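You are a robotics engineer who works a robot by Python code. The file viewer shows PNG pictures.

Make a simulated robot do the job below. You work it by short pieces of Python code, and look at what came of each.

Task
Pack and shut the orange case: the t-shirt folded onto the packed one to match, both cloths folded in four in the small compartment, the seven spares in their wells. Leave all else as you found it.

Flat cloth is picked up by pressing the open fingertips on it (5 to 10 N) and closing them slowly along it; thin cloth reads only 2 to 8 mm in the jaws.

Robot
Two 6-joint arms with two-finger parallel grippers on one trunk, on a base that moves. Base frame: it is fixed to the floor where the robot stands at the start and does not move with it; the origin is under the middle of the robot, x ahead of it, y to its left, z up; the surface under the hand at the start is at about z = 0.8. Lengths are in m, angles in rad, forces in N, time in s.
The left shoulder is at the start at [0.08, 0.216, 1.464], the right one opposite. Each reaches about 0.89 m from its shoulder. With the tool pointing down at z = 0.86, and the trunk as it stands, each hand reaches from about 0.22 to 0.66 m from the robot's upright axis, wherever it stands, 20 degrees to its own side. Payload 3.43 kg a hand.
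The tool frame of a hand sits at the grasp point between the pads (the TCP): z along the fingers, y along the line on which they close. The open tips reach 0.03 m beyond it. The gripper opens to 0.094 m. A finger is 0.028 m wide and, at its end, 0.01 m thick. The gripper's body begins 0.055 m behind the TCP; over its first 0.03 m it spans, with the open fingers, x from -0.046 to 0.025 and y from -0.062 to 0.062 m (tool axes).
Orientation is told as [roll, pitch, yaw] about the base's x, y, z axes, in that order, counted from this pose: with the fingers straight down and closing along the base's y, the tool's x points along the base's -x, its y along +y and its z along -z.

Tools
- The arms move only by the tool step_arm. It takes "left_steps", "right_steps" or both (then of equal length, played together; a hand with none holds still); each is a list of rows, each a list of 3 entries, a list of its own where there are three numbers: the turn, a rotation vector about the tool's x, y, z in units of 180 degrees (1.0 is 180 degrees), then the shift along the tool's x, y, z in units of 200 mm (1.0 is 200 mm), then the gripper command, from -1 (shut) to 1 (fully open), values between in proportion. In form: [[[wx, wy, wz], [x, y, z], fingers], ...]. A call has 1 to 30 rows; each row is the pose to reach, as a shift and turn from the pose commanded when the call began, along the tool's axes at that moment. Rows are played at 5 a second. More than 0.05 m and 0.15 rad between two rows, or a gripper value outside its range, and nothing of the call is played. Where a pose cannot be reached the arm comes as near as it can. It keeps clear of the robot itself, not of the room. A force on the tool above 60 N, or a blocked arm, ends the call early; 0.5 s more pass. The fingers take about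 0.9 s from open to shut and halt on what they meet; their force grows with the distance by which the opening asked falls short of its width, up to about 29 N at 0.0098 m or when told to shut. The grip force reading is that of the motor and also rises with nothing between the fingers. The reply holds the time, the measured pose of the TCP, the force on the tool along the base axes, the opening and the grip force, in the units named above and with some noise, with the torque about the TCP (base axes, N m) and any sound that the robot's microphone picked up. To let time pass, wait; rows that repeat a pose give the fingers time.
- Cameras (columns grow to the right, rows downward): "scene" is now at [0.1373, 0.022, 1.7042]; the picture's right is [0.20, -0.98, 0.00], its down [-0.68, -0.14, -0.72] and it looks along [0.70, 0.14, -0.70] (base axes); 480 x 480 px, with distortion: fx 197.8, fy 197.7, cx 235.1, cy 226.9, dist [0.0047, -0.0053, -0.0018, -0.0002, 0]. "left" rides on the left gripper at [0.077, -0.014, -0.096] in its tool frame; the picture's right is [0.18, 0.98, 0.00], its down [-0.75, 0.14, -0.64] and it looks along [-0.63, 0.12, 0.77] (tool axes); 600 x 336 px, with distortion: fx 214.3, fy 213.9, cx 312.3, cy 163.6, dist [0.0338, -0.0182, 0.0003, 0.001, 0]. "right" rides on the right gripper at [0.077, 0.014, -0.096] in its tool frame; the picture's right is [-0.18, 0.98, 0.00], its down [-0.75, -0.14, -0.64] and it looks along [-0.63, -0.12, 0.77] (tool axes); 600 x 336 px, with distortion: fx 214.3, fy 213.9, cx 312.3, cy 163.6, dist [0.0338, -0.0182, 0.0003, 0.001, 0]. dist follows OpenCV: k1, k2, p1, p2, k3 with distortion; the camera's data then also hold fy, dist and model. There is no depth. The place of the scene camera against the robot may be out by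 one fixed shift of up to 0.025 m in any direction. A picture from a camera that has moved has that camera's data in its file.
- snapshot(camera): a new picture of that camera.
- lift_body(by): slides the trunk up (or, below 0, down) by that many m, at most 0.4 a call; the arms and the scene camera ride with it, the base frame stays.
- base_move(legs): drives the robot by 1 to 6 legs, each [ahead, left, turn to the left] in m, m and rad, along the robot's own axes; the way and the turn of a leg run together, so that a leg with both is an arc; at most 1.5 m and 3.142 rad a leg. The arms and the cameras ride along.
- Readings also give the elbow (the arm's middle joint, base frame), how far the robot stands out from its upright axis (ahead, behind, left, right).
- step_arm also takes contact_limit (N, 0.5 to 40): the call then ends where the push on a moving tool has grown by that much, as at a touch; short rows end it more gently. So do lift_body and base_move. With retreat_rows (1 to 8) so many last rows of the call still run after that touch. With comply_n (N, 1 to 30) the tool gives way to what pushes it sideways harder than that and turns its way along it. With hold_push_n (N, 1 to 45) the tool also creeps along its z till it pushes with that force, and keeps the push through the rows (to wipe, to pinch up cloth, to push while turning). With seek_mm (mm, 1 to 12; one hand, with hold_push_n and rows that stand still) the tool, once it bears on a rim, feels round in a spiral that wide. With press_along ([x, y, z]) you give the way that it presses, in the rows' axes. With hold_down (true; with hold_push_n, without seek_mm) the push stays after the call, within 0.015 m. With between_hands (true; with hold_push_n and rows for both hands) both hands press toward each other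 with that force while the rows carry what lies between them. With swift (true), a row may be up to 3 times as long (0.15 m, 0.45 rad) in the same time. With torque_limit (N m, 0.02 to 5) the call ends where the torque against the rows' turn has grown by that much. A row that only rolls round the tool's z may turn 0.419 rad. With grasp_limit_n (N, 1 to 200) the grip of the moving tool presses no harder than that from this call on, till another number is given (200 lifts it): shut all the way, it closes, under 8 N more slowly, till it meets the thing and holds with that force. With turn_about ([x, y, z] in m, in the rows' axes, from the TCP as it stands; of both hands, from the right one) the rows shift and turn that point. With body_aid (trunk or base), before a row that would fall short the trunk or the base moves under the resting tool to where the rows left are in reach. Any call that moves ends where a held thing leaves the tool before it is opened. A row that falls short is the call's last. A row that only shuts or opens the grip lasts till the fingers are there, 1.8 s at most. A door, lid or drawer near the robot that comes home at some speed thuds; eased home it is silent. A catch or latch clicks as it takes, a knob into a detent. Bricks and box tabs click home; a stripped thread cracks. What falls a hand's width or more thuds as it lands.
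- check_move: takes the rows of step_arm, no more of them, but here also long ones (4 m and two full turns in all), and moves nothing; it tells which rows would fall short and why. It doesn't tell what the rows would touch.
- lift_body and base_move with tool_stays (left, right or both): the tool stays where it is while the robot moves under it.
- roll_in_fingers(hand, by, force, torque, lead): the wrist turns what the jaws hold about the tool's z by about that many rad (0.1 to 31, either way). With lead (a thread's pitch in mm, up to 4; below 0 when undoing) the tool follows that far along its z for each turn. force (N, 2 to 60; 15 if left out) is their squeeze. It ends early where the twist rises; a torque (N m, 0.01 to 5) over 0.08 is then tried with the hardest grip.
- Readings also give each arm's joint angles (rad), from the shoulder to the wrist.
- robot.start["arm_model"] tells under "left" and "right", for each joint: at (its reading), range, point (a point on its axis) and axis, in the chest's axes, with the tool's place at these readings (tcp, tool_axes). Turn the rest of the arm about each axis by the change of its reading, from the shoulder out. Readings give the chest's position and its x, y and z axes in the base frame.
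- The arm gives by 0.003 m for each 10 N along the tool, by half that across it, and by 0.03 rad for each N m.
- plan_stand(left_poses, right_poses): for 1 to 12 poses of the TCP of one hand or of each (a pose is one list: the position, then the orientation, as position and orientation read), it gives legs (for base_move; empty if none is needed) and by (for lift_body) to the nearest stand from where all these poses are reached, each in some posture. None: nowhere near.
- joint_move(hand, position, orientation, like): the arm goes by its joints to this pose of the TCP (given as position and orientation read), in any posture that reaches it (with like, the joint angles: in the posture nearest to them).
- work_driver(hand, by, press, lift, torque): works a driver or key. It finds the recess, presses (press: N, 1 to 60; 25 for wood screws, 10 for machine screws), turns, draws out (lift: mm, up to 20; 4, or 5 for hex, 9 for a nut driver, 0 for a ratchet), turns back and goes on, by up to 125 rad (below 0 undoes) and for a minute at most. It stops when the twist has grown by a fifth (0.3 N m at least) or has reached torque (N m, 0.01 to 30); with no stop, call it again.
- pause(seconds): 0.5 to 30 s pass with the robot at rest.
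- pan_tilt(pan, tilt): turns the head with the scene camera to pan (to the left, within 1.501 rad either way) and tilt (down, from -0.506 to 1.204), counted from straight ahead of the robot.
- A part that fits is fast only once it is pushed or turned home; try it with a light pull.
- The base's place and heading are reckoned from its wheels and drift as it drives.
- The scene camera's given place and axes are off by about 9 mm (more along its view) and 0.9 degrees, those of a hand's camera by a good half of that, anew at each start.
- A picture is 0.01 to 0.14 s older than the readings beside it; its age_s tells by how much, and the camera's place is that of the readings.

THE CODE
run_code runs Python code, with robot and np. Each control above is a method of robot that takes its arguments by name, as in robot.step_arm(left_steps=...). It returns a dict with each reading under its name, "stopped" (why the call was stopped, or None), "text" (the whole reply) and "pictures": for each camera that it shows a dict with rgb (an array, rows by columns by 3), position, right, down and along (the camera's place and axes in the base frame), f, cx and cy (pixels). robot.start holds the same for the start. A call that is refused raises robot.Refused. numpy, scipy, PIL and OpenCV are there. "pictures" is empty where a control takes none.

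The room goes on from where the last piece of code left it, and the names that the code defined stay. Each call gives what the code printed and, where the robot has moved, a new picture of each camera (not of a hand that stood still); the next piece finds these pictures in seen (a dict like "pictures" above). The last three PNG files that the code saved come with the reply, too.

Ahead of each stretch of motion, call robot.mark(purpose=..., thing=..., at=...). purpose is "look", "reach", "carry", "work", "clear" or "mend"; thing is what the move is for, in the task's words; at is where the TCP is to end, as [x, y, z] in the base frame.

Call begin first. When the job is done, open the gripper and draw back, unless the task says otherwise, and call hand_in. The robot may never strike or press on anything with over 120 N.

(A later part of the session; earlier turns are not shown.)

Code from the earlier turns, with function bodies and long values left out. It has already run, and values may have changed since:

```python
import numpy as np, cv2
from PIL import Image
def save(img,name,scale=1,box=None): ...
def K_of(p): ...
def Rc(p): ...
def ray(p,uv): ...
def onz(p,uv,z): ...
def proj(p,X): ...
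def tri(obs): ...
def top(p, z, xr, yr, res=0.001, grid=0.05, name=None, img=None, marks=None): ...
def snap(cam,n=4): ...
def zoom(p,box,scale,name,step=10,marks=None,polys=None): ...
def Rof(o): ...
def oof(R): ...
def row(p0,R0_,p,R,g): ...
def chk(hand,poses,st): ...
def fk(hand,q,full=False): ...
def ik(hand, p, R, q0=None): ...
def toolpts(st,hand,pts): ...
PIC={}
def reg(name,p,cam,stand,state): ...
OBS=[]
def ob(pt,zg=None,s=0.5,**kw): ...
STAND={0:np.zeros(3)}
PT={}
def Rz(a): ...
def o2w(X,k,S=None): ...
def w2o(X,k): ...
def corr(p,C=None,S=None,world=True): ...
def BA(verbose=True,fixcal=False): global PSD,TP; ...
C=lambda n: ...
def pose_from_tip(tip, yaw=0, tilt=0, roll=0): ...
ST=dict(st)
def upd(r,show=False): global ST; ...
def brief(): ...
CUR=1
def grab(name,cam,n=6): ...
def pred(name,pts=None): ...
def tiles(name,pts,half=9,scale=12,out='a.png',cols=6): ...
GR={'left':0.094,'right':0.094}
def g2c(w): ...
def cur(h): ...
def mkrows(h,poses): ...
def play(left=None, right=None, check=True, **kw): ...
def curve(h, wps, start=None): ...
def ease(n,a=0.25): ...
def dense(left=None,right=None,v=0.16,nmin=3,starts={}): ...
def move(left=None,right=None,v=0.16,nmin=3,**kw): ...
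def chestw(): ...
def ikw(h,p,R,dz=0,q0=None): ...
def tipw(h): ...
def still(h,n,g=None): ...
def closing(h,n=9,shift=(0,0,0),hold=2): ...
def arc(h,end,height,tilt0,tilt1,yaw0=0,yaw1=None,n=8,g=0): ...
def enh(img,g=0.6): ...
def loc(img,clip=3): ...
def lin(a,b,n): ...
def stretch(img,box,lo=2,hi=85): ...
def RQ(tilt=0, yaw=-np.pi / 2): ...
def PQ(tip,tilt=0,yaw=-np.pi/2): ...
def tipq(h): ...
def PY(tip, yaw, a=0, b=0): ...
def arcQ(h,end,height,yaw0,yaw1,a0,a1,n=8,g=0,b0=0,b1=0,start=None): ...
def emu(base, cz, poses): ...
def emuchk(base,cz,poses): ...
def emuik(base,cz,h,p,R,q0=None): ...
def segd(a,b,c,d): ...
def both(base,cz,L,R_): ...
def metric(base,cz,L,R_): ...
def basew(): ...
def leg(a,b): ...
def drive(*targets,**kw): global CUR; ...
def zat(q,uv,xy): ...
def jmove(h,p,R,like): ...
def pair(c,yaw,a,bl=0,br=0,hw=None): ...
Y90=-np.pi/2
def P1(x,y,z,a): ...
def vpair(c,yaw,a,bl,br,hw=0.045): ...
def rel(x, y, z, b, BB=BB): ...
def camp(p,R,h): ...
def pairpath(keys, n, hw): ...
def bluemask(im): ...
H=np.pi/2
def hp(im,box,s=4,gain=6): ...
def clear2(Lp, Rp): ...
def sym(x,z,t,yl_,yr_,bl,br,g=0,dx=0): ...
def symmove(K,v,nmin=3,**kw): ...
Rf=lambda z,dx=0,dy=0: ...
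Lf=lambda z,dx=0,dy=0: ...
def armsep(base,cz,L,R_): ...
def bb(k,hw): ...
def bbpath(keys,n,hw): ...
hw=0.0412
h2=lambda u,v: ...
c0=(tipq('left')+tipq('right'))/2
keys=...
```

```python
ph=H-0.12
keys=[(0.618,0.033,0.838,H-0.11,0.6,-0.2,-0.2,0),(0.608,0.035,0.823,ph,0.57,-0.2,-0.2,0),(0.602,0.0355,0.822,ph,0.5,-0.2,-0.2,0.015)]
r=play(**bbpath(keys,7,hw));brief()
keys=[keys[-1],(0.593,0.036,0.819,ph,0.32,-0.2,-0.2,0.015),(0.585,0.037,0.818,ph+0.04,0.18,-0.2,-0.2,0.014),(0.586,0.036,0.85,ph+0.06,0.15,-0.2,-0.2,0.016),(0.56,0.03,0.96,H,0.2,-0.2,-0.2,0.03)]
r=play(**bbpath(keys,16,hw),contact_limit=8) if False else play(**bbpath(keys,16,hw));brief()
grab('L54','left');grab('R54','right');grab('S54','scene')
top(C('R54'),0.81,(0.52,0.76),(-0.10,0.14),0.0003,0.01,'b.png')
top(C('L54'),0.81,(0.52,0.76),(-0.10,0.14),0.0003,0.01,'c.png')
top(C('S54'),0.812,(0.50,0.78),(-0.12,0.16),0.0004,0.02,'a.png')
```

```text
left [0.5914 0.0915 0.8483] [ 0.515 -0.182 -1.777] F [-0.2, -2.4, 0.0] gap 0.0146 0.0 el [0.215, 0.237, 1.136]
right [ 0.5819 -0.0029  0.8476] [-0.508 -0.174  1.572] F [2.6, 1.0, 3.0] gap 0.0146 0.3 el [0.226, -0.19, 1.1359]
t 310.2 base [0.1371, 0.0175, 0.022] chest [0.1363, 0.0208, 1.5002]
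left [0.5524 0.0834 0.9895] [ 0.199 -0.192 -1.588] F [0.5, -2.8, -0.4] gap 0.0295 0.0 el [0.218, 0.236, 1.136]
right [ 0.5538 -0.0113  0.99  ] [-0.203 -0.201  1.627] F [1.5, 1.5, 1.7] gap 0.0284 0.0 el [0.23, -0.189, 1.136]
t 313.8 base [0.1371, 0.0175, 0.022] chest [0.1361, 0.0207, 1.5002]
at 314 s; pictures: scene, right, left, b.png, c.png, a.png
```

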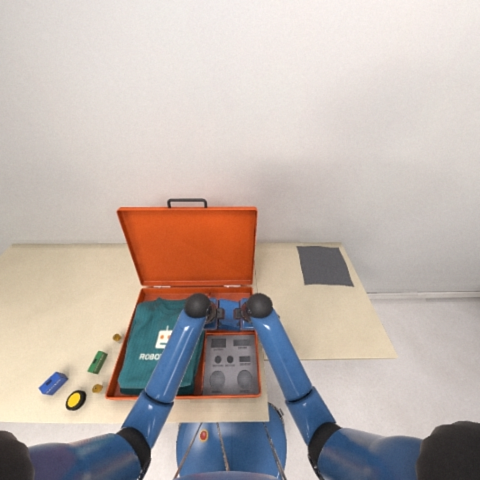

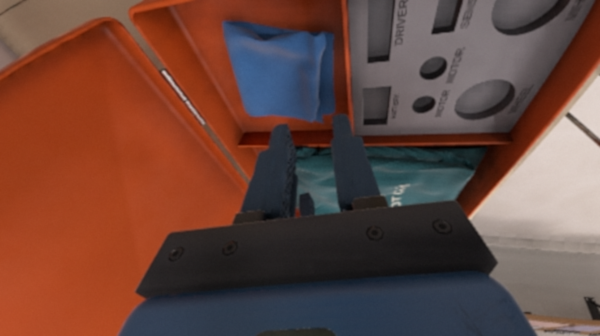

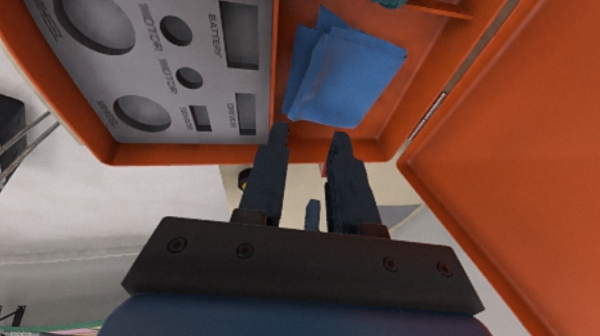

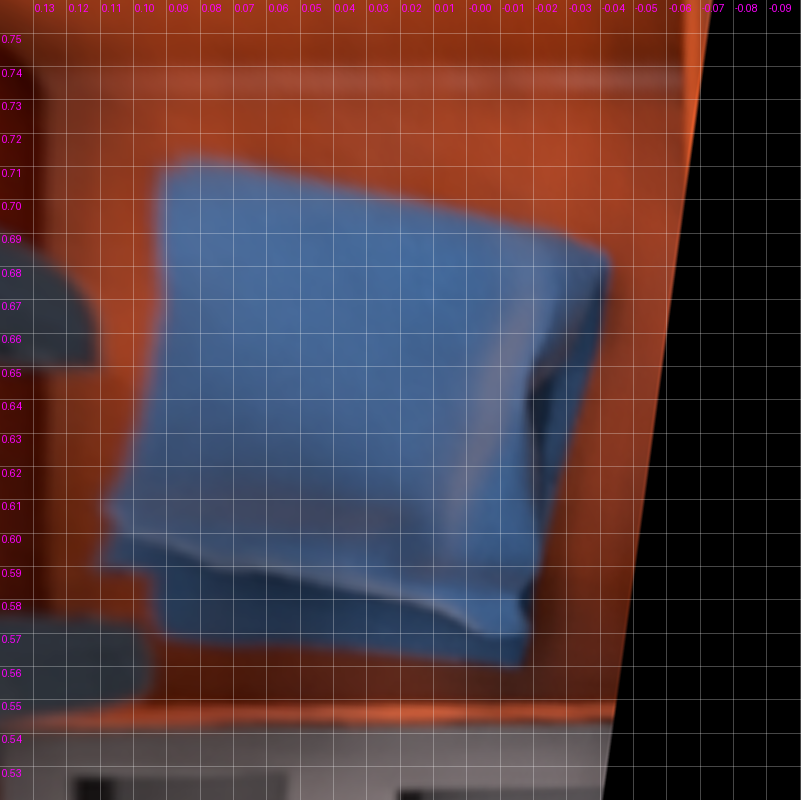

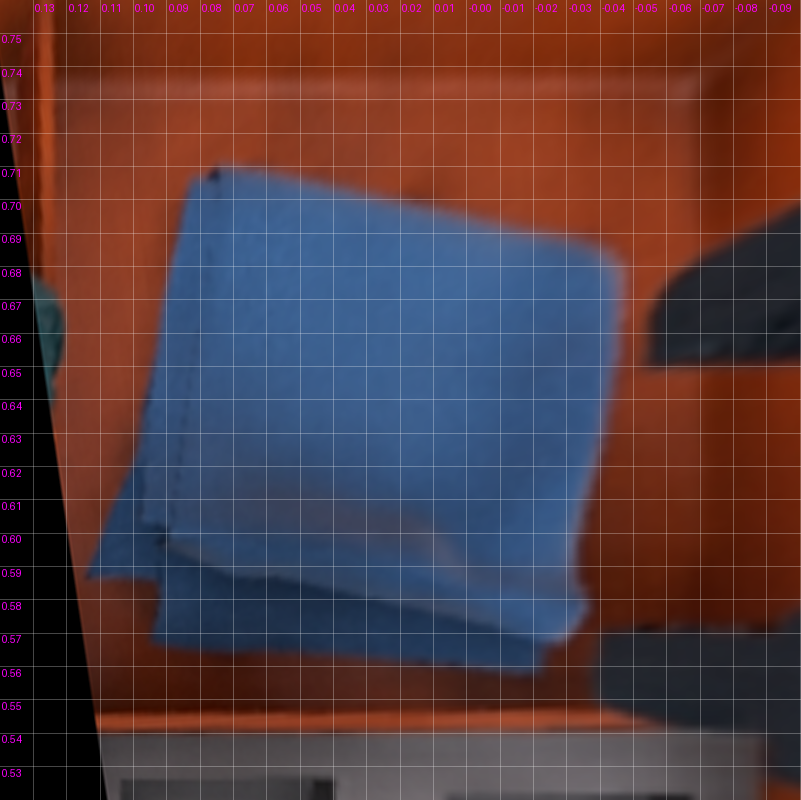

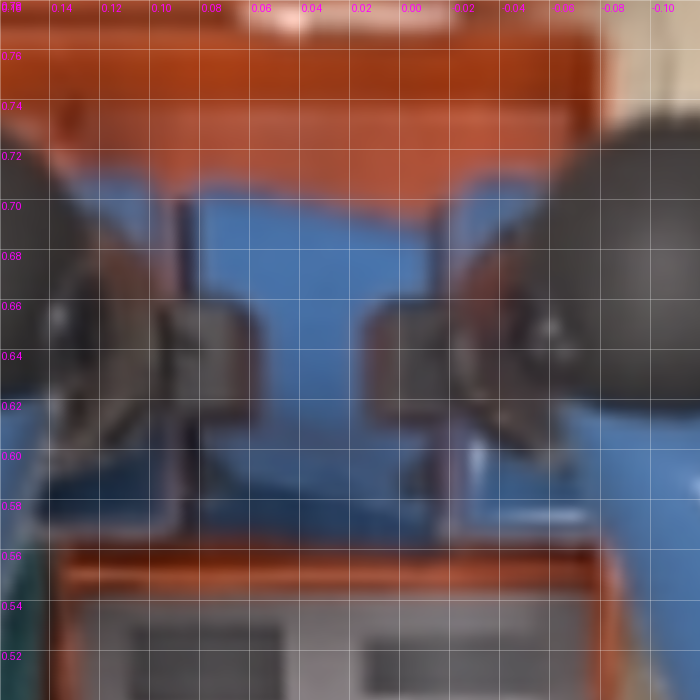

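```python
p=snap('left',12);q=snap('right',12)
zoom(stretch(p['rgb'],(285,10,400,125)),(270,0,420,135),7,'a.png',10)
zoom(stretch(q['rgb'],(230,25,335,120)),(210,10,360,135),7,'b.png',10)
```

```text
at 314 s; pictures: a.png, b.png
```

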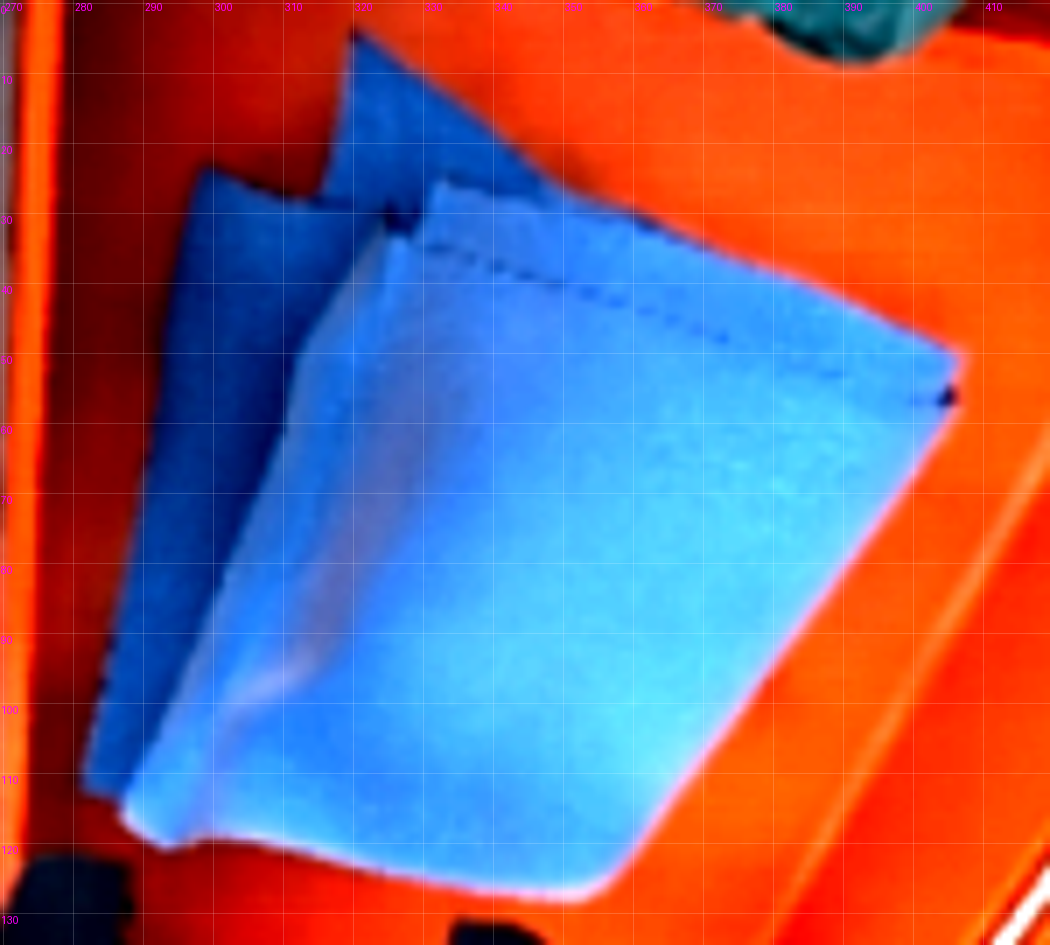

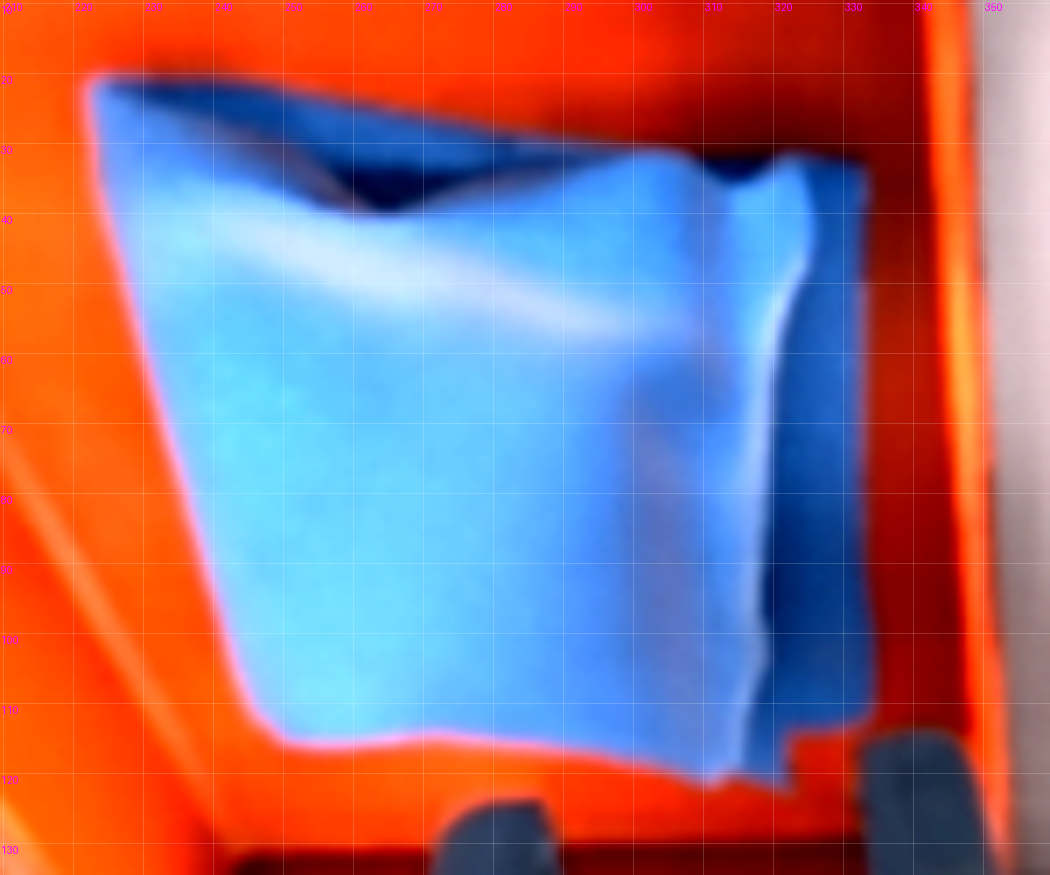

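```python
gl,gr_=-0.381,-0.597
for base in[(0.25,-0.45,0),(0.28,-0.45,0)]:
  for cz in(1.41,1.43):
    print(base,cz)
    X0=base[0]+0.28
    for x,z,t in[(0.795,0.87,0.1),(0.795,0.80,0.06),(0.813,0.80,0.06),(X0+0.02,0.815,0.1),(X0+0.125,0.888,0.03),(X0+0.225,0.813,-0.28),(X0+0.27,0.81,-0.15)]:
        print((round(x,3),z,t),armsep(base,cz,*sym(x,z,t,gl,gr_,0,0)))
    print('end',armsep(base,cz,*bb((X0+0.195,-0.375,0.805,np.pi-0.05,-0.06,-0.26,-0.14,0),hw)))
    print('lift',armsep(base,cz,*bb((X0+0.18,-0.42,0.95,np.pi-0.2,0.0,-0.3,-0.1,0),hw)))
```

```text
(0.25, -0.45, 0) 1.41
(0.795, 0.87, 0.1) e 0.000 fore 0.216 hand 0.216 q4 1.46 1.53 q6 -1.68 -1.70 q1 -0.32 -0.15 q7 -1.26 -1.42
(0.795, 0.8, 0.06) e 0.000 fore 0.216 hand 0.216 q4 1.19 1.28 q6 -1.48 -1.51 q1 -0.31 -0.15 q7 -1.26 -1.42
(0.813, 0.8, 0.06) e 0.000 fore 0.216 hand 0.216 q4 1.10 1.19 q6 -1.45 -1.48 q1 -0.30 -0.15 q7 -1.27 -1.43
(0.55, 0.815, 0.1) e 0.000 fore 0.216 hand 0.216 q4 1.98 2.05 q6 -1.59 -1.55 q1 -0.64 -0.34 q7 -0.93 -1.24
(0.655, 0.888, 0.03) e 0.000 fore 0.216 hand 0.216 q4 1.92 1.99 q6 -1.90 -1.90 q1 -0.43 -0.21 q7 -1.14 -1.36
(0.755, 0.813, -0.28) e 0.000 fore 0.216 hand 0.216 q4 1.00 1.10 q6 -1.75 -1.79 q1 -0.29 -0.14 q7 -1.28 -1.43
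(0.8, 0.81, -0.15) e 0.000 fore 0.216 hand 0.216 q4 0.93 1.03 q6 -1.60 -1.65 q1 -0.28 -0.13 q7 -1.29 -1.44
end e 0.000 fore 0.117 hand 0.134 q4 1.75 0.61 q6 -1.38 -1.46 q1 -0.39 -0.57 q7 0.35 -2.52
lift e 0.005 fore 0.104 hand 0.134 q4 2.13 1.49 q6 -1.81 -2.01 q1 -0.54 -0.48 q7 0.30 -2.43
(0.25, -0.45, 0) 1.43
(0.795, 0.87, 0.1) e 0.000 fore 0.216 hand 0.216 q4 1.40 1.48 q6 -1.62 -1.64 q1 -0.32 -0.15 q7 -1.25 -1.42
(0.795, 0.8, 0.06) e 0.000 fore 0.216 hand 0.216 q4 1.11 1.20 q6 -1.41 -1.44 q1 -0.31 -0.15 q7 -1.25 -1.42
(0.813, 0.8, 0.06) e 0.000 fore 0.216 hand 0.216 q4 1.02 1.11 q6 -1.38 -1.41 q1 -0.30 -0.15 q7 -1.26 -1.42
(0.55, 0.815, 0.1) e 0.000 fore 0.216 hand 0.216 q4 1.92 1.99 q6 -1.53 -1.49 q1 -0.64 -0.34 q7 -0.93 -1.23
(0.655, 0.888, 0.03) e 0.000 fore 0.216 hand 0.216 q4 1.87 1.94 q6 -1.83 -1.84 q1 -0.43 -0.21 q7 -1.14 -1.36
(0.755, 0.813, -0.28) e 0.000 fore 0.216 hand 0.216 q4 0.91 1.01 q6 -1.67 -1.72 q1 -0.29 -0.14 q7 -1.28 -1.43
(0.8, 0.81, -0.15) e 0.000 fore 0.216 hand 0.216 q4 0.82 0.94 q6 -1.52 -1.57 q1 -0.28 -0.13 q7 -1.29 -1.44
end e 0.000 fore 0.128 hand 0.134 q4 1.68 0.36 q6 -1.32 -1.30 q1 -0.39 -0.57 q7 0.35 -2.53
lift e 0.000 fore 0.105 hand 0.134 q4 2.09 1.45 q6 -1.75 -1.97 q1 -0.54 -0.48 q7 0.31 -2.43
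(0.28, -0.45, 0) 1.41
(0.795, 0.87, 0.1) e 0.000 fore 0.216 hand 0.216 q4 1.57 1.65 q6 -1.71 -1.73 q1 -0.34 -0.17 q7 -1.24 -1.41
(0.795, 0.8, 0.06) e 0.000 fore 0.216 hand 0.216 q4 1.32 1.40 q6 -1.52 -1.54 q1 -0.34 -0.16 q7 -1.24 -1.41
(0.813, 0.8, 0.06) e 0.000 fore 0.216 hand 0.216 q4 1.25 1.33 q6 -1.50 -1.52 q1 -0.32 -0.15 q7 -1.25 -1.42
(0.58, 0.815, 0.1) e 0.000 fore 0.216 hand 0.216 q4 1.98 2.05 q6 -1.59 -1.55 q1 -0.64 -0.34 q7 -0.93 -1.24
(0.685, 0.888, 0.03) e 0.000 fore 0.216 hand 0.216 q4 1.92 1.99 q6 -1.90 -1.90 q1 -0.43 -0.21 q7 -1.14 -1.36
(0.785, 0.813, -0.28) e 0.000 fore 0.216 hand 0.216 q4 1.00 1.10 q6 -1.75 -1.79 q1 -0.29 -0.14 q7 -1.28 -1.43
(0.83, 0.81, -0.15) e 0.000 fore 0.216 hand 0.216 q4 0.93 1.03 q6 -1.60 -1.65 q1 -0.28 -0.13 q7 -1.29 -1.44
end e 0.000 fore 0.117 hand 0.134 q4 1.75 0.61 q6 -1.38 -1.46 q1 -0.39 -0.57 q7 0.35 -2.52
lift e 0.005 fore 0.104 hand 0.134 q4 2.13 1.49 q6 -1.81 -2.01 q1 -0.54 -0.48 q7 0.30 -2.43
(0.28, -0.45, 0) 1.43
(0.795, 0.87, 0.1) e 0.000 fore 0.216 hand 0.216 q4 1.52 1.59 q6 -1.65 -1.67 q1 -0.34 -0.17 q7 -1.23 -1.41
(0.795, 0.8, 0.06) e 0.000 fore 0.216 hand 0.216 q4 1.25 1.33 q6 -1.46 -1.48 q1 -0.34 -0.16 q7 -1.23 -1.41
(0.813, 0.8, 0.06) e 0.000 fore 0.216 hand 0.216 q4 1.17 1.25 q6 -1.43 -1.46 q1 -0.32 -0.15 q7 -1.25 -1.42
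(0.58, 0.815, 0.1) e 0.000 fore 0.216 hand 0.216 q4 1.92 1.99 q6 -1.53 -1.49 q1 -0.64 -0.34 q7 -0.93 -1.23
(0.685, 0.888, 0.03) e 0.000 fore 0.216 hand 0.216 q4 1.87 1.94 q6 -1.83 -1.84 q1 -0.43 -0.21 q7 -1.14 -1.36
(0.785, 0.813, -0.28) e 0.000 fore 0.216 hand 0.216 q4 0.91 1.01 q6 -1.67 -1.72 q1 -0.29 -0.14 q7 -1.28 -1.43
(0.83, 0.81, -0.15) e 0.000 fore 0.216 hand 0.216 q4 0.82 0.94 q6 -1.52 -1.57 q1 -0.28 -0.13 q7 -1.29 -1.44
end e 0.000 fore 0.128 hand 0.134 q4 1.68 0.36 q6 -1.32 -1.30 q1 -0.39 -0.57 q7 0.35 -2.53
lift e 0.000 fore 0.105 hand 0.134 q4 2.09 1.45 q6 -1.75 -1.97 q1 -0.54 -0.48 q7 0.31 -2.43
at 314 s; pictures: none, as the robot has not moved
```

```python
def marg(base,cz,L,R_):
    ql,el,pl=emuik(base,cz,'left',*L[:2]);qr,er,pr=emuik(base,cz,'right',*R_[:2])
    bl_=L[0]-0.1*L[1][:,2];br_=R_[0]-0.1*R_[1][:,2]
    sl=[(pl[1],pl[3]),(pl[3],pl[5]),(pl[5],bl_)];sr=[(pr[1],pr[3]),(pr[3],pr[5]),(pr[5],br_)]
    d=min(segd(*a,*b) for i,a in enumerate(sl) for j,b in enumerate(sr) if not(i==2 and j==2))
    return np.array([-max(el,er),d,min(ql[3],qr[3]),-max(abs(ql[5]),abs(qr[5])),min(ql[0],qr[0]),-max(abs(ql[6]),abs(qr[6]))])
for base in[(0.26,-0.47,0),(0.27,-0.50,0.1),(0.28,-0.53,0.2),(0.28,-0.55,0.2),(0.29,-0.56,0.3),(0.29,-0.59,0.3)]:
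  for X0 in(0.52,0.55):
    cz=1.42
    M=[marg(base,cz,*sym(x,z,t,gl,gr_,0,0)) for x,z,t in[(0.813,0.80,0.06),(X0+0.02,0.815,0.1),(X0+0.125,0.888,0.03),(X0+0.225,0.813,-0.28),(X0+0.27,0.81,-0.15)]]
    print(base,X0,np.round(np.min(M,0),3),np.round(marg(base,cz,*bb((X0+0.195,-0.375,0.805,np.pi-0.05,-0.06,-0.3,-0.1,0),hw)),3))
```

```text
(0.26, -0.47, 0) 0.52 [-0.     0.216  1.037 -1.871 -0.622 -1.39 ] [-0.     0.124  0.684 -1.441 -0.63  -2.461]
(0.26, -0.47, 0) 0.55 [-0.     0.216  0.841 -1.867 -0.549 -1.402] [-0.002  0.136  0.218 -1.3   -0.599 -2.495]
(0.27, -0.5, 0.1) 0.52 [-0.     0.216  0.998 -1.87  -0.602 -1.367] [-0.     0.128  0.793 -1.488 -0.596 -2.396]
(0.27, -0.5, 0.1) 0.55 [-0.     0.216  0.787 -1.871 -0.542 -1.38 ] [-0.     0.131  0.54  -1.373 -0.562 -2.432]
(0.28, -0.53, 0.2) 0.52 [-0.     0.216  0.948 -1.869 -0.639 -1.42 ] [-0.     0.134  0.871 -1.519 -0.561 -2.331]
(0.28, -0.53, 0.2) 0.55 [-0.     0.216  0.713 -1.871 -0.526 -1.43 ] [-0.     0.134  0.678 -1.436 -0.523 -2.371]
(0.28, -0.55, 0.2) 0.52 [-0.     0.216  0.966 -1.869 -0.71  -1.458] [-0.     0.138  0.757 -1.469 -0.588 -2.306]
(0.28, -0.55, 0.2) 0.55 [-0.     0.216  0.737 -1.873 -0.596 -1.466] [-0.     0.14   0.503 -1.353 -0.55  -2.347]
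(0.29, -0.56, 0.3) 0.52 [-0.     0.216  0.883 -1.867 -0.734 -1.476] [-0.     0.139  0.929 -1.54  -0.524 -2.268]
(0.29, -0.56, 0.3) 0.55 [-0.     0.216  0.608 -1.869 -0.595 -1.482] [-0.     0.138  0.77  -1.475 -0.482 -2.311]
(0.29, -0.59, 0.3) 0.52 [-0.     0.216  0.898 -1.869 -0.812 -1.532] [-0.     0.145  0.756 -1.466 -0.561 -2.234]
(0.29, -0.59, 0.3) 0.55 [-0.     0.216  0.631 -1.874 -0.684 -1.535] [-0.     0.145  0.526 -1.362 -0.521 -2.278]
at 314 s; pictures: none, as the robot has not moved
```

```python
BG=(0.275,-0.52,0.15);b=basew()
def relp(P_,b,B):
    Rr=Rz(b[2]-B[2]);p,R=P_[:2]
    return (np.array([b[0],b[1],0])+Rr@(p-np.array([B[0],B[1],0])),Rr@R)+tuple(P_[2:])
g=0.039
PL=PY((0.792,gl,0.96),Y90-0.04,-0.08,0)+(g,);PR=PY((0.783,gr_,0.96),H-0.04,0.08,0)+(g,)
robot.mark(purpose='reach',thing='grey cloth, near corners',at=[0.79,-0.49,0.83])
r=move(left=[relp(PL,b,BG)],right=[relp(PR,b,BG)],v=0.2);brief()
if r and not r['stopped']:
    drive((0.14,-0.26,0.0),BG)
    upd(robot.lift_body(by=float(1.42-ST['chest position'][2])));brief()
    grab('S55','scene');grab('L55','left');grab('R55','right')
    save(PIC['S55']['rgb'],'a.png',3,(90,170,410,440));save(PIC['L55']['rgb'],'b.png',2);save(PIC['R55']['rgb'],'c.png',2)
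```

```text
left [0.6664 0.0885 0.9896] [ 0.085 -0.002 -1.74 ] F [0.7, -3.0, 0.9] gap 0.0375 0.0 el [0.347, 0.193, 1.165]
right [ 0.6288 -0.1233  0.9907] [-0.085 -0.002  1.403] F [1.5, 3.7, 1.9] gap 0.0374 0.1 el [0.301, -0.178, 1.145]
t 315.8 base [0.1371, 0.0175, 0.022] chest [0.1364, 0.0207, 1.5002]
base now [ 0.2766 -0.5251  0.1397] stand 11
left [ 0.804  -0.3837  0.91  ] [ 0.086 -0.002 -1.597] F [1.6, -2.3, 0.3] gap 0.0375 0.1 el [0.473, -0.326, 1.085]
right [ 0.7969 -0.5985  0.9108] [-0.085  0.003  1.546] F [0.0, 3.4, 2.9] gap 0.0374 0.0 el [0.48, -0.699, 1.065]
t 321.7 base [0.2864, -0.5238, 0.159] chest [0.289, -0.526, 1.4199]
at 322 s; pictures: scene, right, left, a.png, b.png, c.png
```

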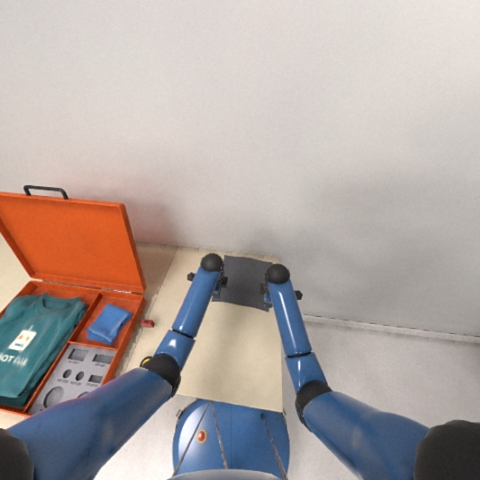

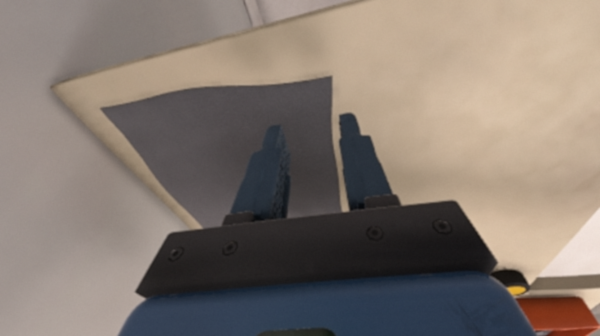

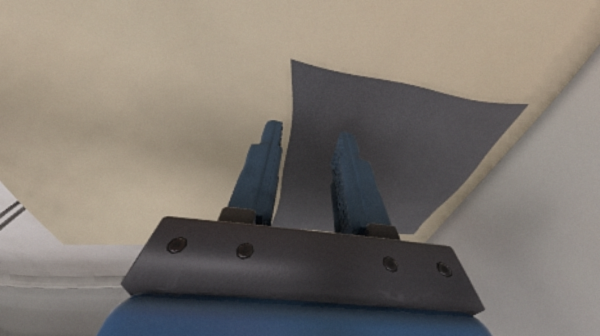

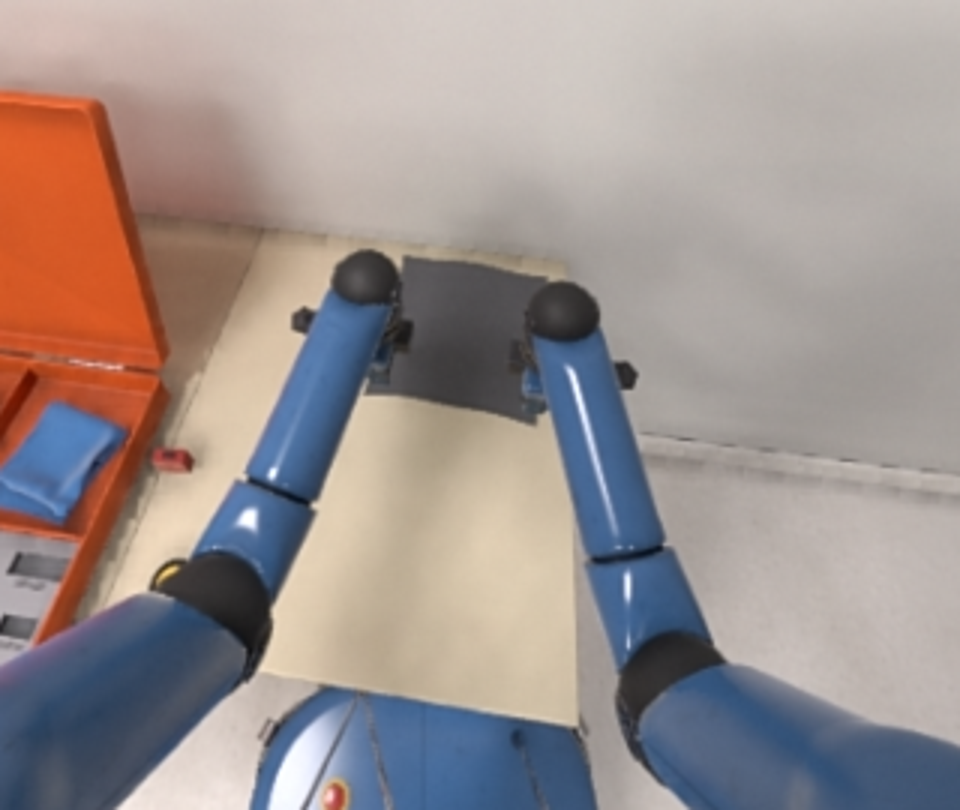

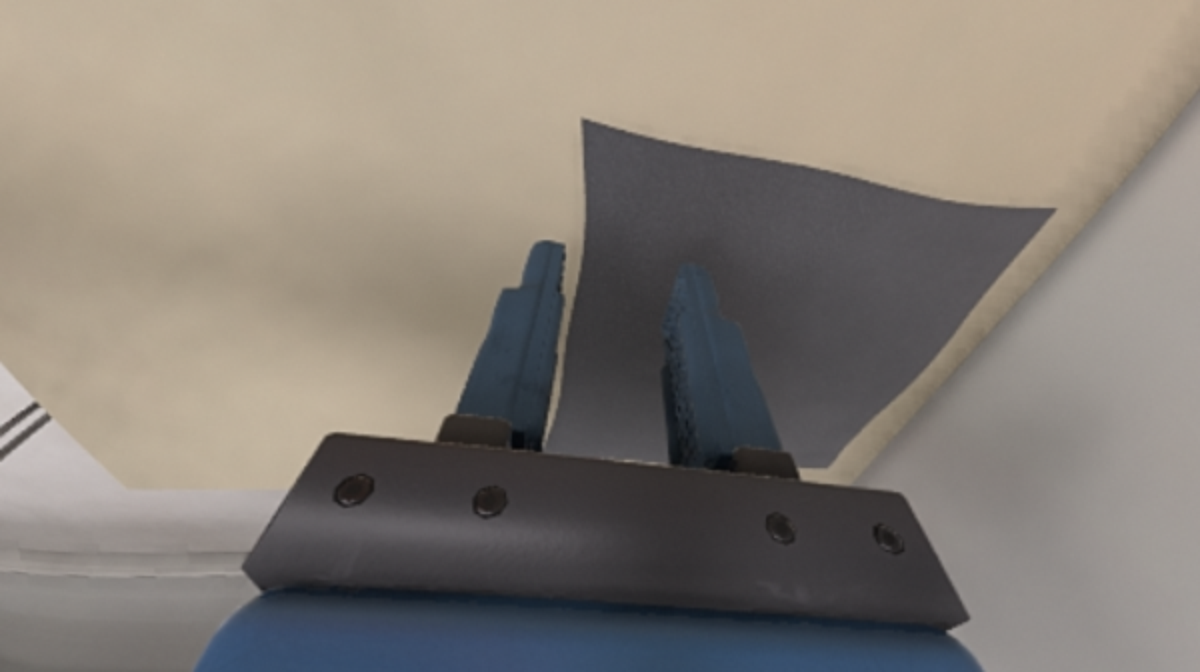

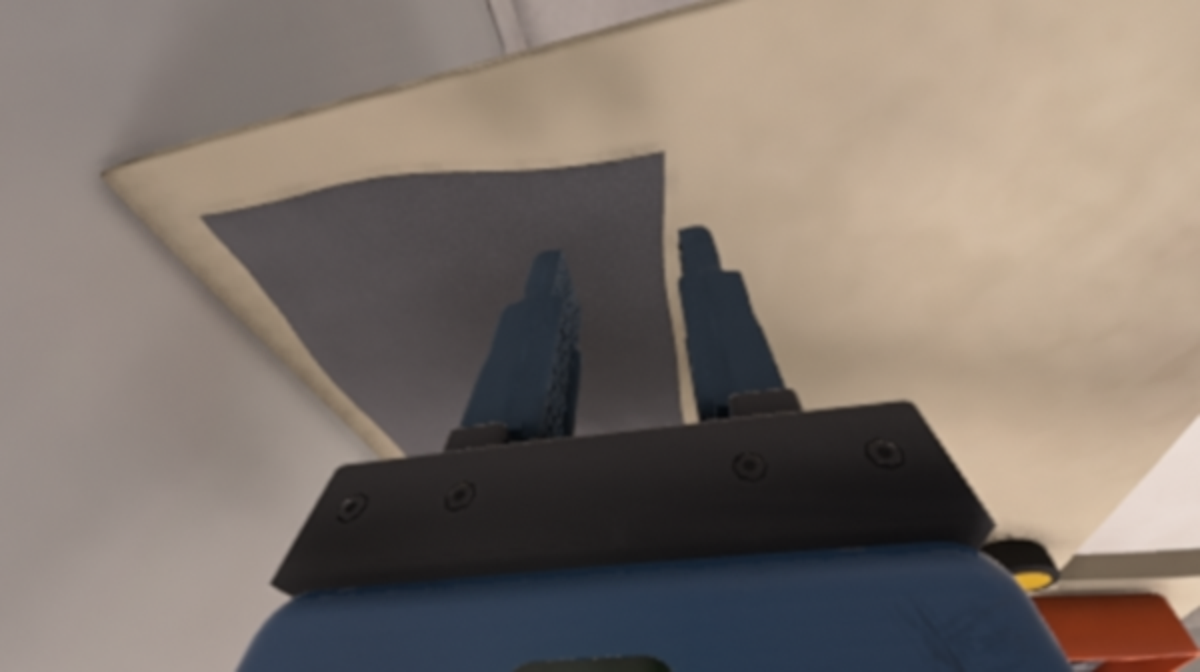

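```python
ob('gr nl',L55=h2(582.5,118),S55=(212.0,301.0));ob('gr fl',L55=h2(1058,208),S55=(224.0,255.0));ob('gr nr',R55=h2(665,151.5),S55=(268.5,311.0));ob('gr fr',R55=h2(200,216));ob('tab2 nr',s=0.8,L55=h2(128,489),S55=(283,411.8))
BA(False);print(STAND[CUR],basew())
for n in('L55','R55','S55'):
    print(n,[(o[1],np.round(proj(C(n),PT[o[1]])[0]-o[2],1).tolist()) for o in OBS if o[0]==n])
top(C('L55'),0.801,(0.74,1.07),(-0.66,-0.33),0.0004,0.02,'a.png')
top(C('R55'),0.801,(0.74,1.07),(-0.66,-0.33),0.0004,0.02,'b.png')
```

```text
[-0.0136  0.0044 -0.0209] [ 0.2729 -0.5194  0.1381]
L55 [('gr nl', [0.0, 0.2]), ('gr fl', [-0.1, 0.0]), ('tab2 nr', [-0.6, 0.5])]
R55 [('gr nr', [-0.3, 0.1]), ('gr fr', [0.0, 0.1])]
S55 [('gr nl', [-1.2, 0.2]), ('gr fl', [0.1, -0.2]), ('gr nr', [0.3, 0.7]), ('tab2 nr', [-0.3, -0.4])]
at 322 s; pictures: a.png, b.png
```

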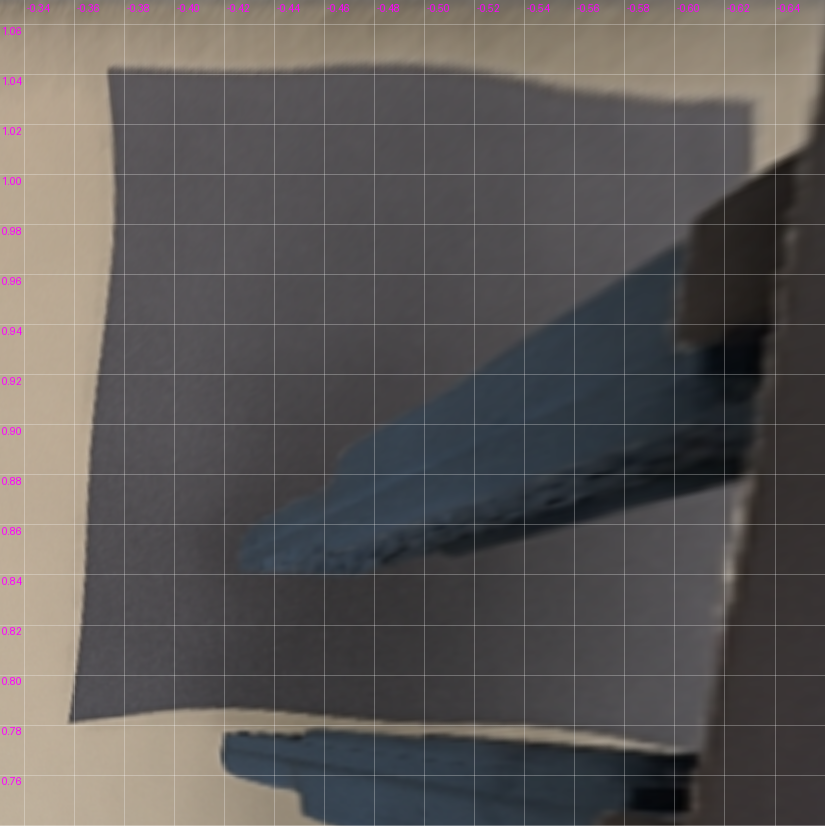

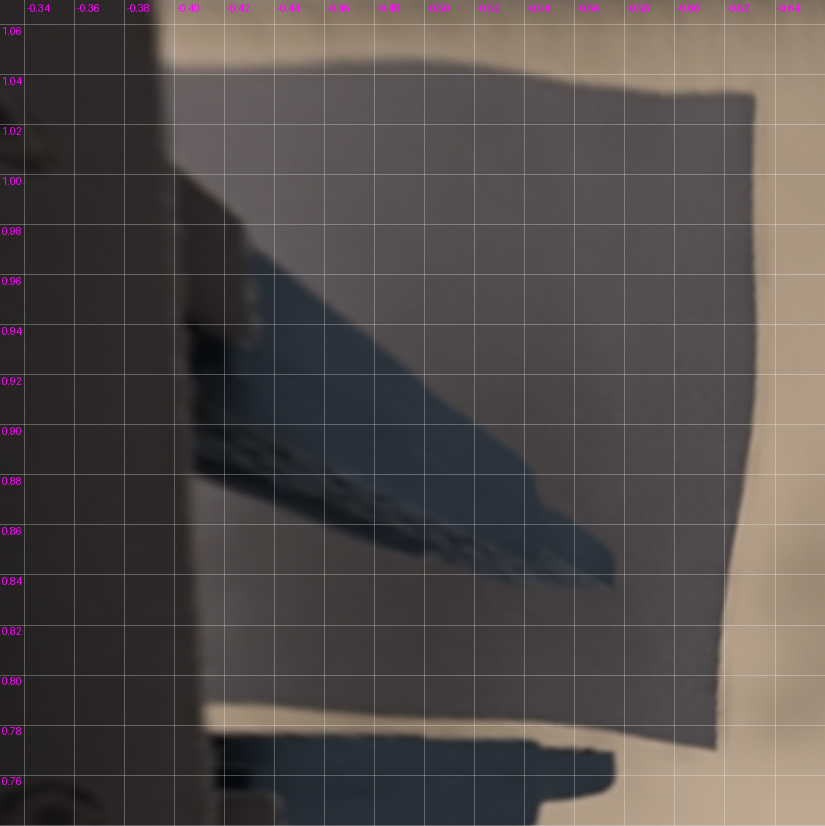

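```python
gl,gr_=-0.379,-0.598
def sy2(xl,xr,z,t,g,yl_=None,yr_=None,dy=-0.045):
    return PY((xl,gl if yl_ is None else yl_,z),Y90+dy,-t,0)+(g,),PY((xr,gr_ if yr_ is None else yr_,z),H+dy,t,0)+(g,)
def mv2(K,v,nmin=3,**kw):
    W=[sy2(*k) for k in K];return move(left=[w[0] for w in W],right=[w[1] for w in W],v=v,nmin=nmin,**kw)
r=mv2([(0.7933,0.7833,0.835,0.06,g),(0.7933,0.7833,0.8055,0.06,g)],0.09);brief()
r=play(left=still('left',5),right=still('right',5),check=False,hold_push_n=6.5);brief();print(tipq('left'),tipq('right'))
r=play(left=closing('left',8,(0.0165,0,0),4),right=closing('right',8,(0.0165,0,0),4),check=False,hold_push_n=6.5);brief();print(tipq('left'),tipq('right'))
grab('L56','left');grab('R56','right')
if min(ST['left_finger_gap'],ST['right_finger_gap'])>0.0012:
    robot.mark(purpose='work',thing='grey cloth, draw it in and fold it in half',at=[0.54,-0.49,0.85])
    r=mv2([(0.80,0.79,0.82,0.1,0),(0.68,0.67,0.822,0.15,0),(0.547,0.537,0.822,0.1,0)],0.13);brief()
    grab('L57','left');grab('R57','right');grab('S57','scene')
    top(C('L57'),0.802,(0.48,0.82),(-0.66,-0.32),0.0004,0.02,'a.png')
    top(C('R57'),0.802,(0.48,0.82),(-0.66,-0.32),0.0004,0.02,'b.png')
Image.fromarray(np.vstack([PIC['L56']['rgb'][50:220,200:500],PIC['R56']['rgb'][50:220,130:430]])).resize((900,1020),Image.BICUBIC).save('c.png')
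```

```text
left [ 0.8012 -0.3729  0.8357] [ 0.058  0.002 -1.595] F [0.4, -2.4, 1.6] gap 0.0375 0.0 el [0.477, -0.323, 1.087]
right [ 0.7955 -0.592   0.8357] [-0.059  0.002  1.546] F [0.3, 2.4, 2.6] gap 0.0374 0.0 el [0.483, -0.698, 1.066]
t 323.3 base [0.2863, -0.5238, 0.159] chest [0.2886, -0.5264, 1.4199]
left [ 0.802  -0.373   0.8316] [ 0.058  0.002 -1.597] F [-0.1, -2.3, 4.0] gap 0.0375 0.0 el [0.479, -0.324, 1.088]
right [ 0.7957 -0.5919  0.832 ] [-0.059  0.002  1.546] F [0.3, 2.6, 3.2] gap 0.0374 0.1 el [0.484, -0.697, 1.066]
t 324.6 base [0.2864, -0.5238, 0.159] chest [0.2881, -0.5263, 1.42]
[ 0.7933 -0.3795  0.8012] [ 0.7824 -0.5983  0.8016]
left [ 0.8179 -0.3722  0.8313] [ 0.065 -0.002 -1.593] F [-1.8, -3.6, 6.4] gap 0.0074 6.0 el [0.495, -0.325, 1.095]
right [ 0.8125 -0.5913  0.8318] [-0.059 -0.004  1.548] F [-0.5, 3.4, 3.7] gap 0.0025 29.2 el [0.5, -0.693, 1.07]
t 327.1 base [0.2863, -0.5238, 0.159] chest [0.2873, -0.5264, 1.4199]
[ 0.8094 -0.3792  0.8009] [ 0.7992 -0.5979  0.8014]
STOPPED stopped in row 3 (left hand): the held thing left the tool; the commanded pose is now the measured one
left [ 0.7856 -0.3727  0.8502] [ 0.107  0.005 -1.594] F [1.3, -2.3, 0.6] gap 0.0 19.3 el [0.451, -0.32, 1.076]
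right [ 0.7797 -0.5923  0.8508] [-0.112  0.005  1.548] F [2.0, 3.9, 2.3] gap 0.0025 29.2 el [0.46, -0.704, 1.061]
t 328.0 base [0.2863, -0.5238, 0.159] chest [0.2863, -0.5265, 1.4199]
at 329 s; pictures: scene, right, left, a.png, b.png, c.png
```

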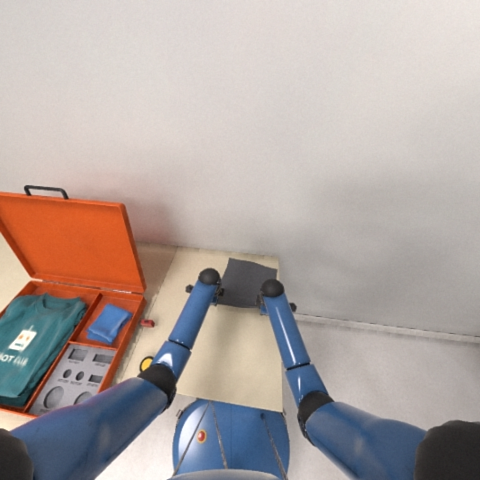

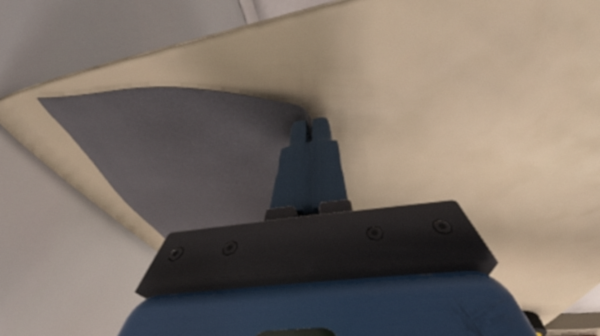

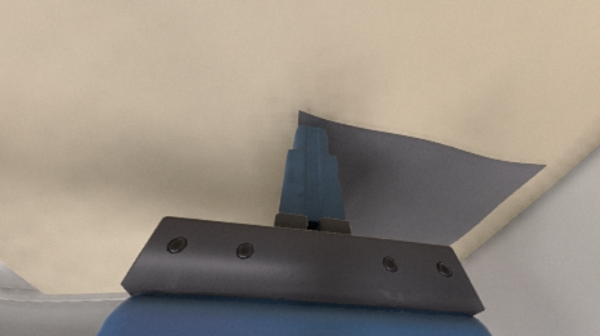

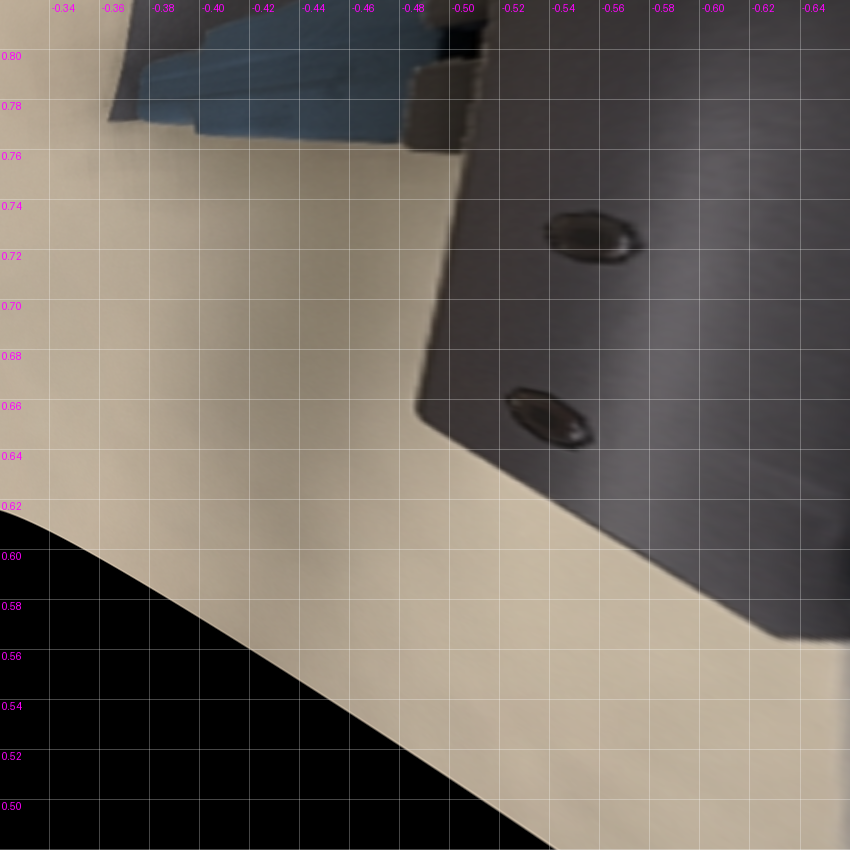

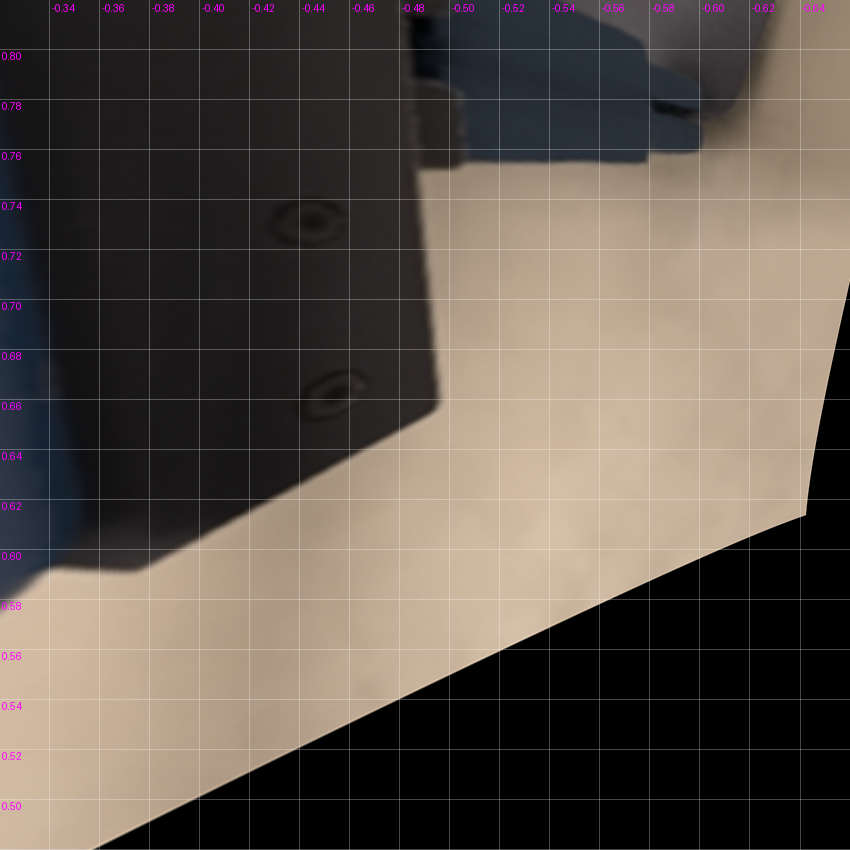

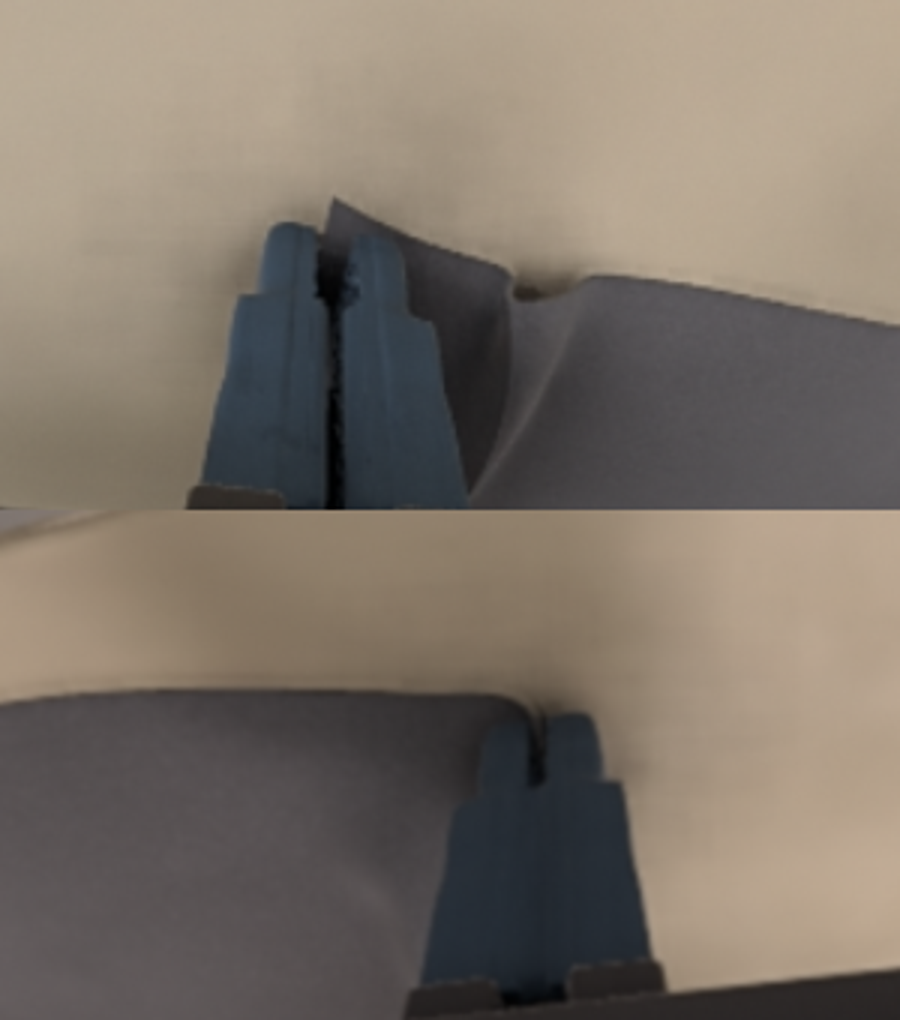

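```python
robot.mark(purpose='mend',thing='grey cloth, near left corner missed',at=[0.783,-0.385,0.83])
GR['left']=0
gl=-0.384
r=move(left=[PY((0.781,-0.382,0.82),Y90-0.045,-0.04,0)+(0.034,),PY((0.783,gl,0.806),Y90-0.045,-0.015,0)+(0.04,)],nmin=6);brief()
r=play(left=still('left',5),check=False,hold_push_n=7.5);brief();print(tipq('left'))
grab('L58','left')
r=play(left=closing('left',8,(0.016,0,0),5),check=False,hold_push_n=7.5);brief();print(tipq('left'))
grab('L59','left')
Image.fromarray(np.vstack([PIC['L58']['rgb'][50:220,200:500],PIC['L59']['rgb'][50:220,200:500]])).resize((900,1020),Image.BICUBIC).save('c.png')
```

```text
left [ 0.7931 -0.3767  0.8362] [ 0.016 -0.003 -1.593] F [0.8, -0.9, -0.3] gap 0.0386 0.1 el [0.477, -0.324, 1.087]
right [ 0.7808 -0.5922  0.8498] [-0.108  0.005  1.548] F [0.5, 2.4, 3.1] gap 0.0025 29.2 el [0.46, -0.704, 1.061]
t 331.1 base [0.2864, -0.5238, 0.159] chest [0.2886, -0.5262, 1.4199]
left [ 0.794  -0.3768  0.8309] [ 0.021 -0.002 -1.594] F [-1.3, -2.3, 8.3] gap 0.0384 0.1 el [0.479, -0.325, 1.088]
right [ 0.7806 -0.5922  0.8502] [-0.108  0.005  1.548] F [0.2, 2.3, 3.2] gap 0.0025 28.7 el [0.46, -0.704, 1.061]
t 332.3 base [0.2863, -0.5238, 0.159] chest [0.2877, -0.5264, 1.42]
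[ 0.7841 -0.3832  0.8004]
left [ 0.8096 -0.3772  0.8314] [ 0.016 -0.003 -1.592] F [-1.5, -3.0, 7.8] gap 0.0071 2.7 el [0.497, -0.327, 1.096]
right [ 0.7806 -0.5924  0.8503] [-0.108  0.005  1.548] F [0.8, 2.5, 3.5] gap 0.0025 28.4 el [0.46, -0.704, 1.061]
t 335.0 base [0.2864, -0.5238, 0.159] chest [0.2876, -0.5267, 1.4199]
[ 0.7995 -0.3839  0.8009]
at 335 s; pictures: scene, left, c.png
```

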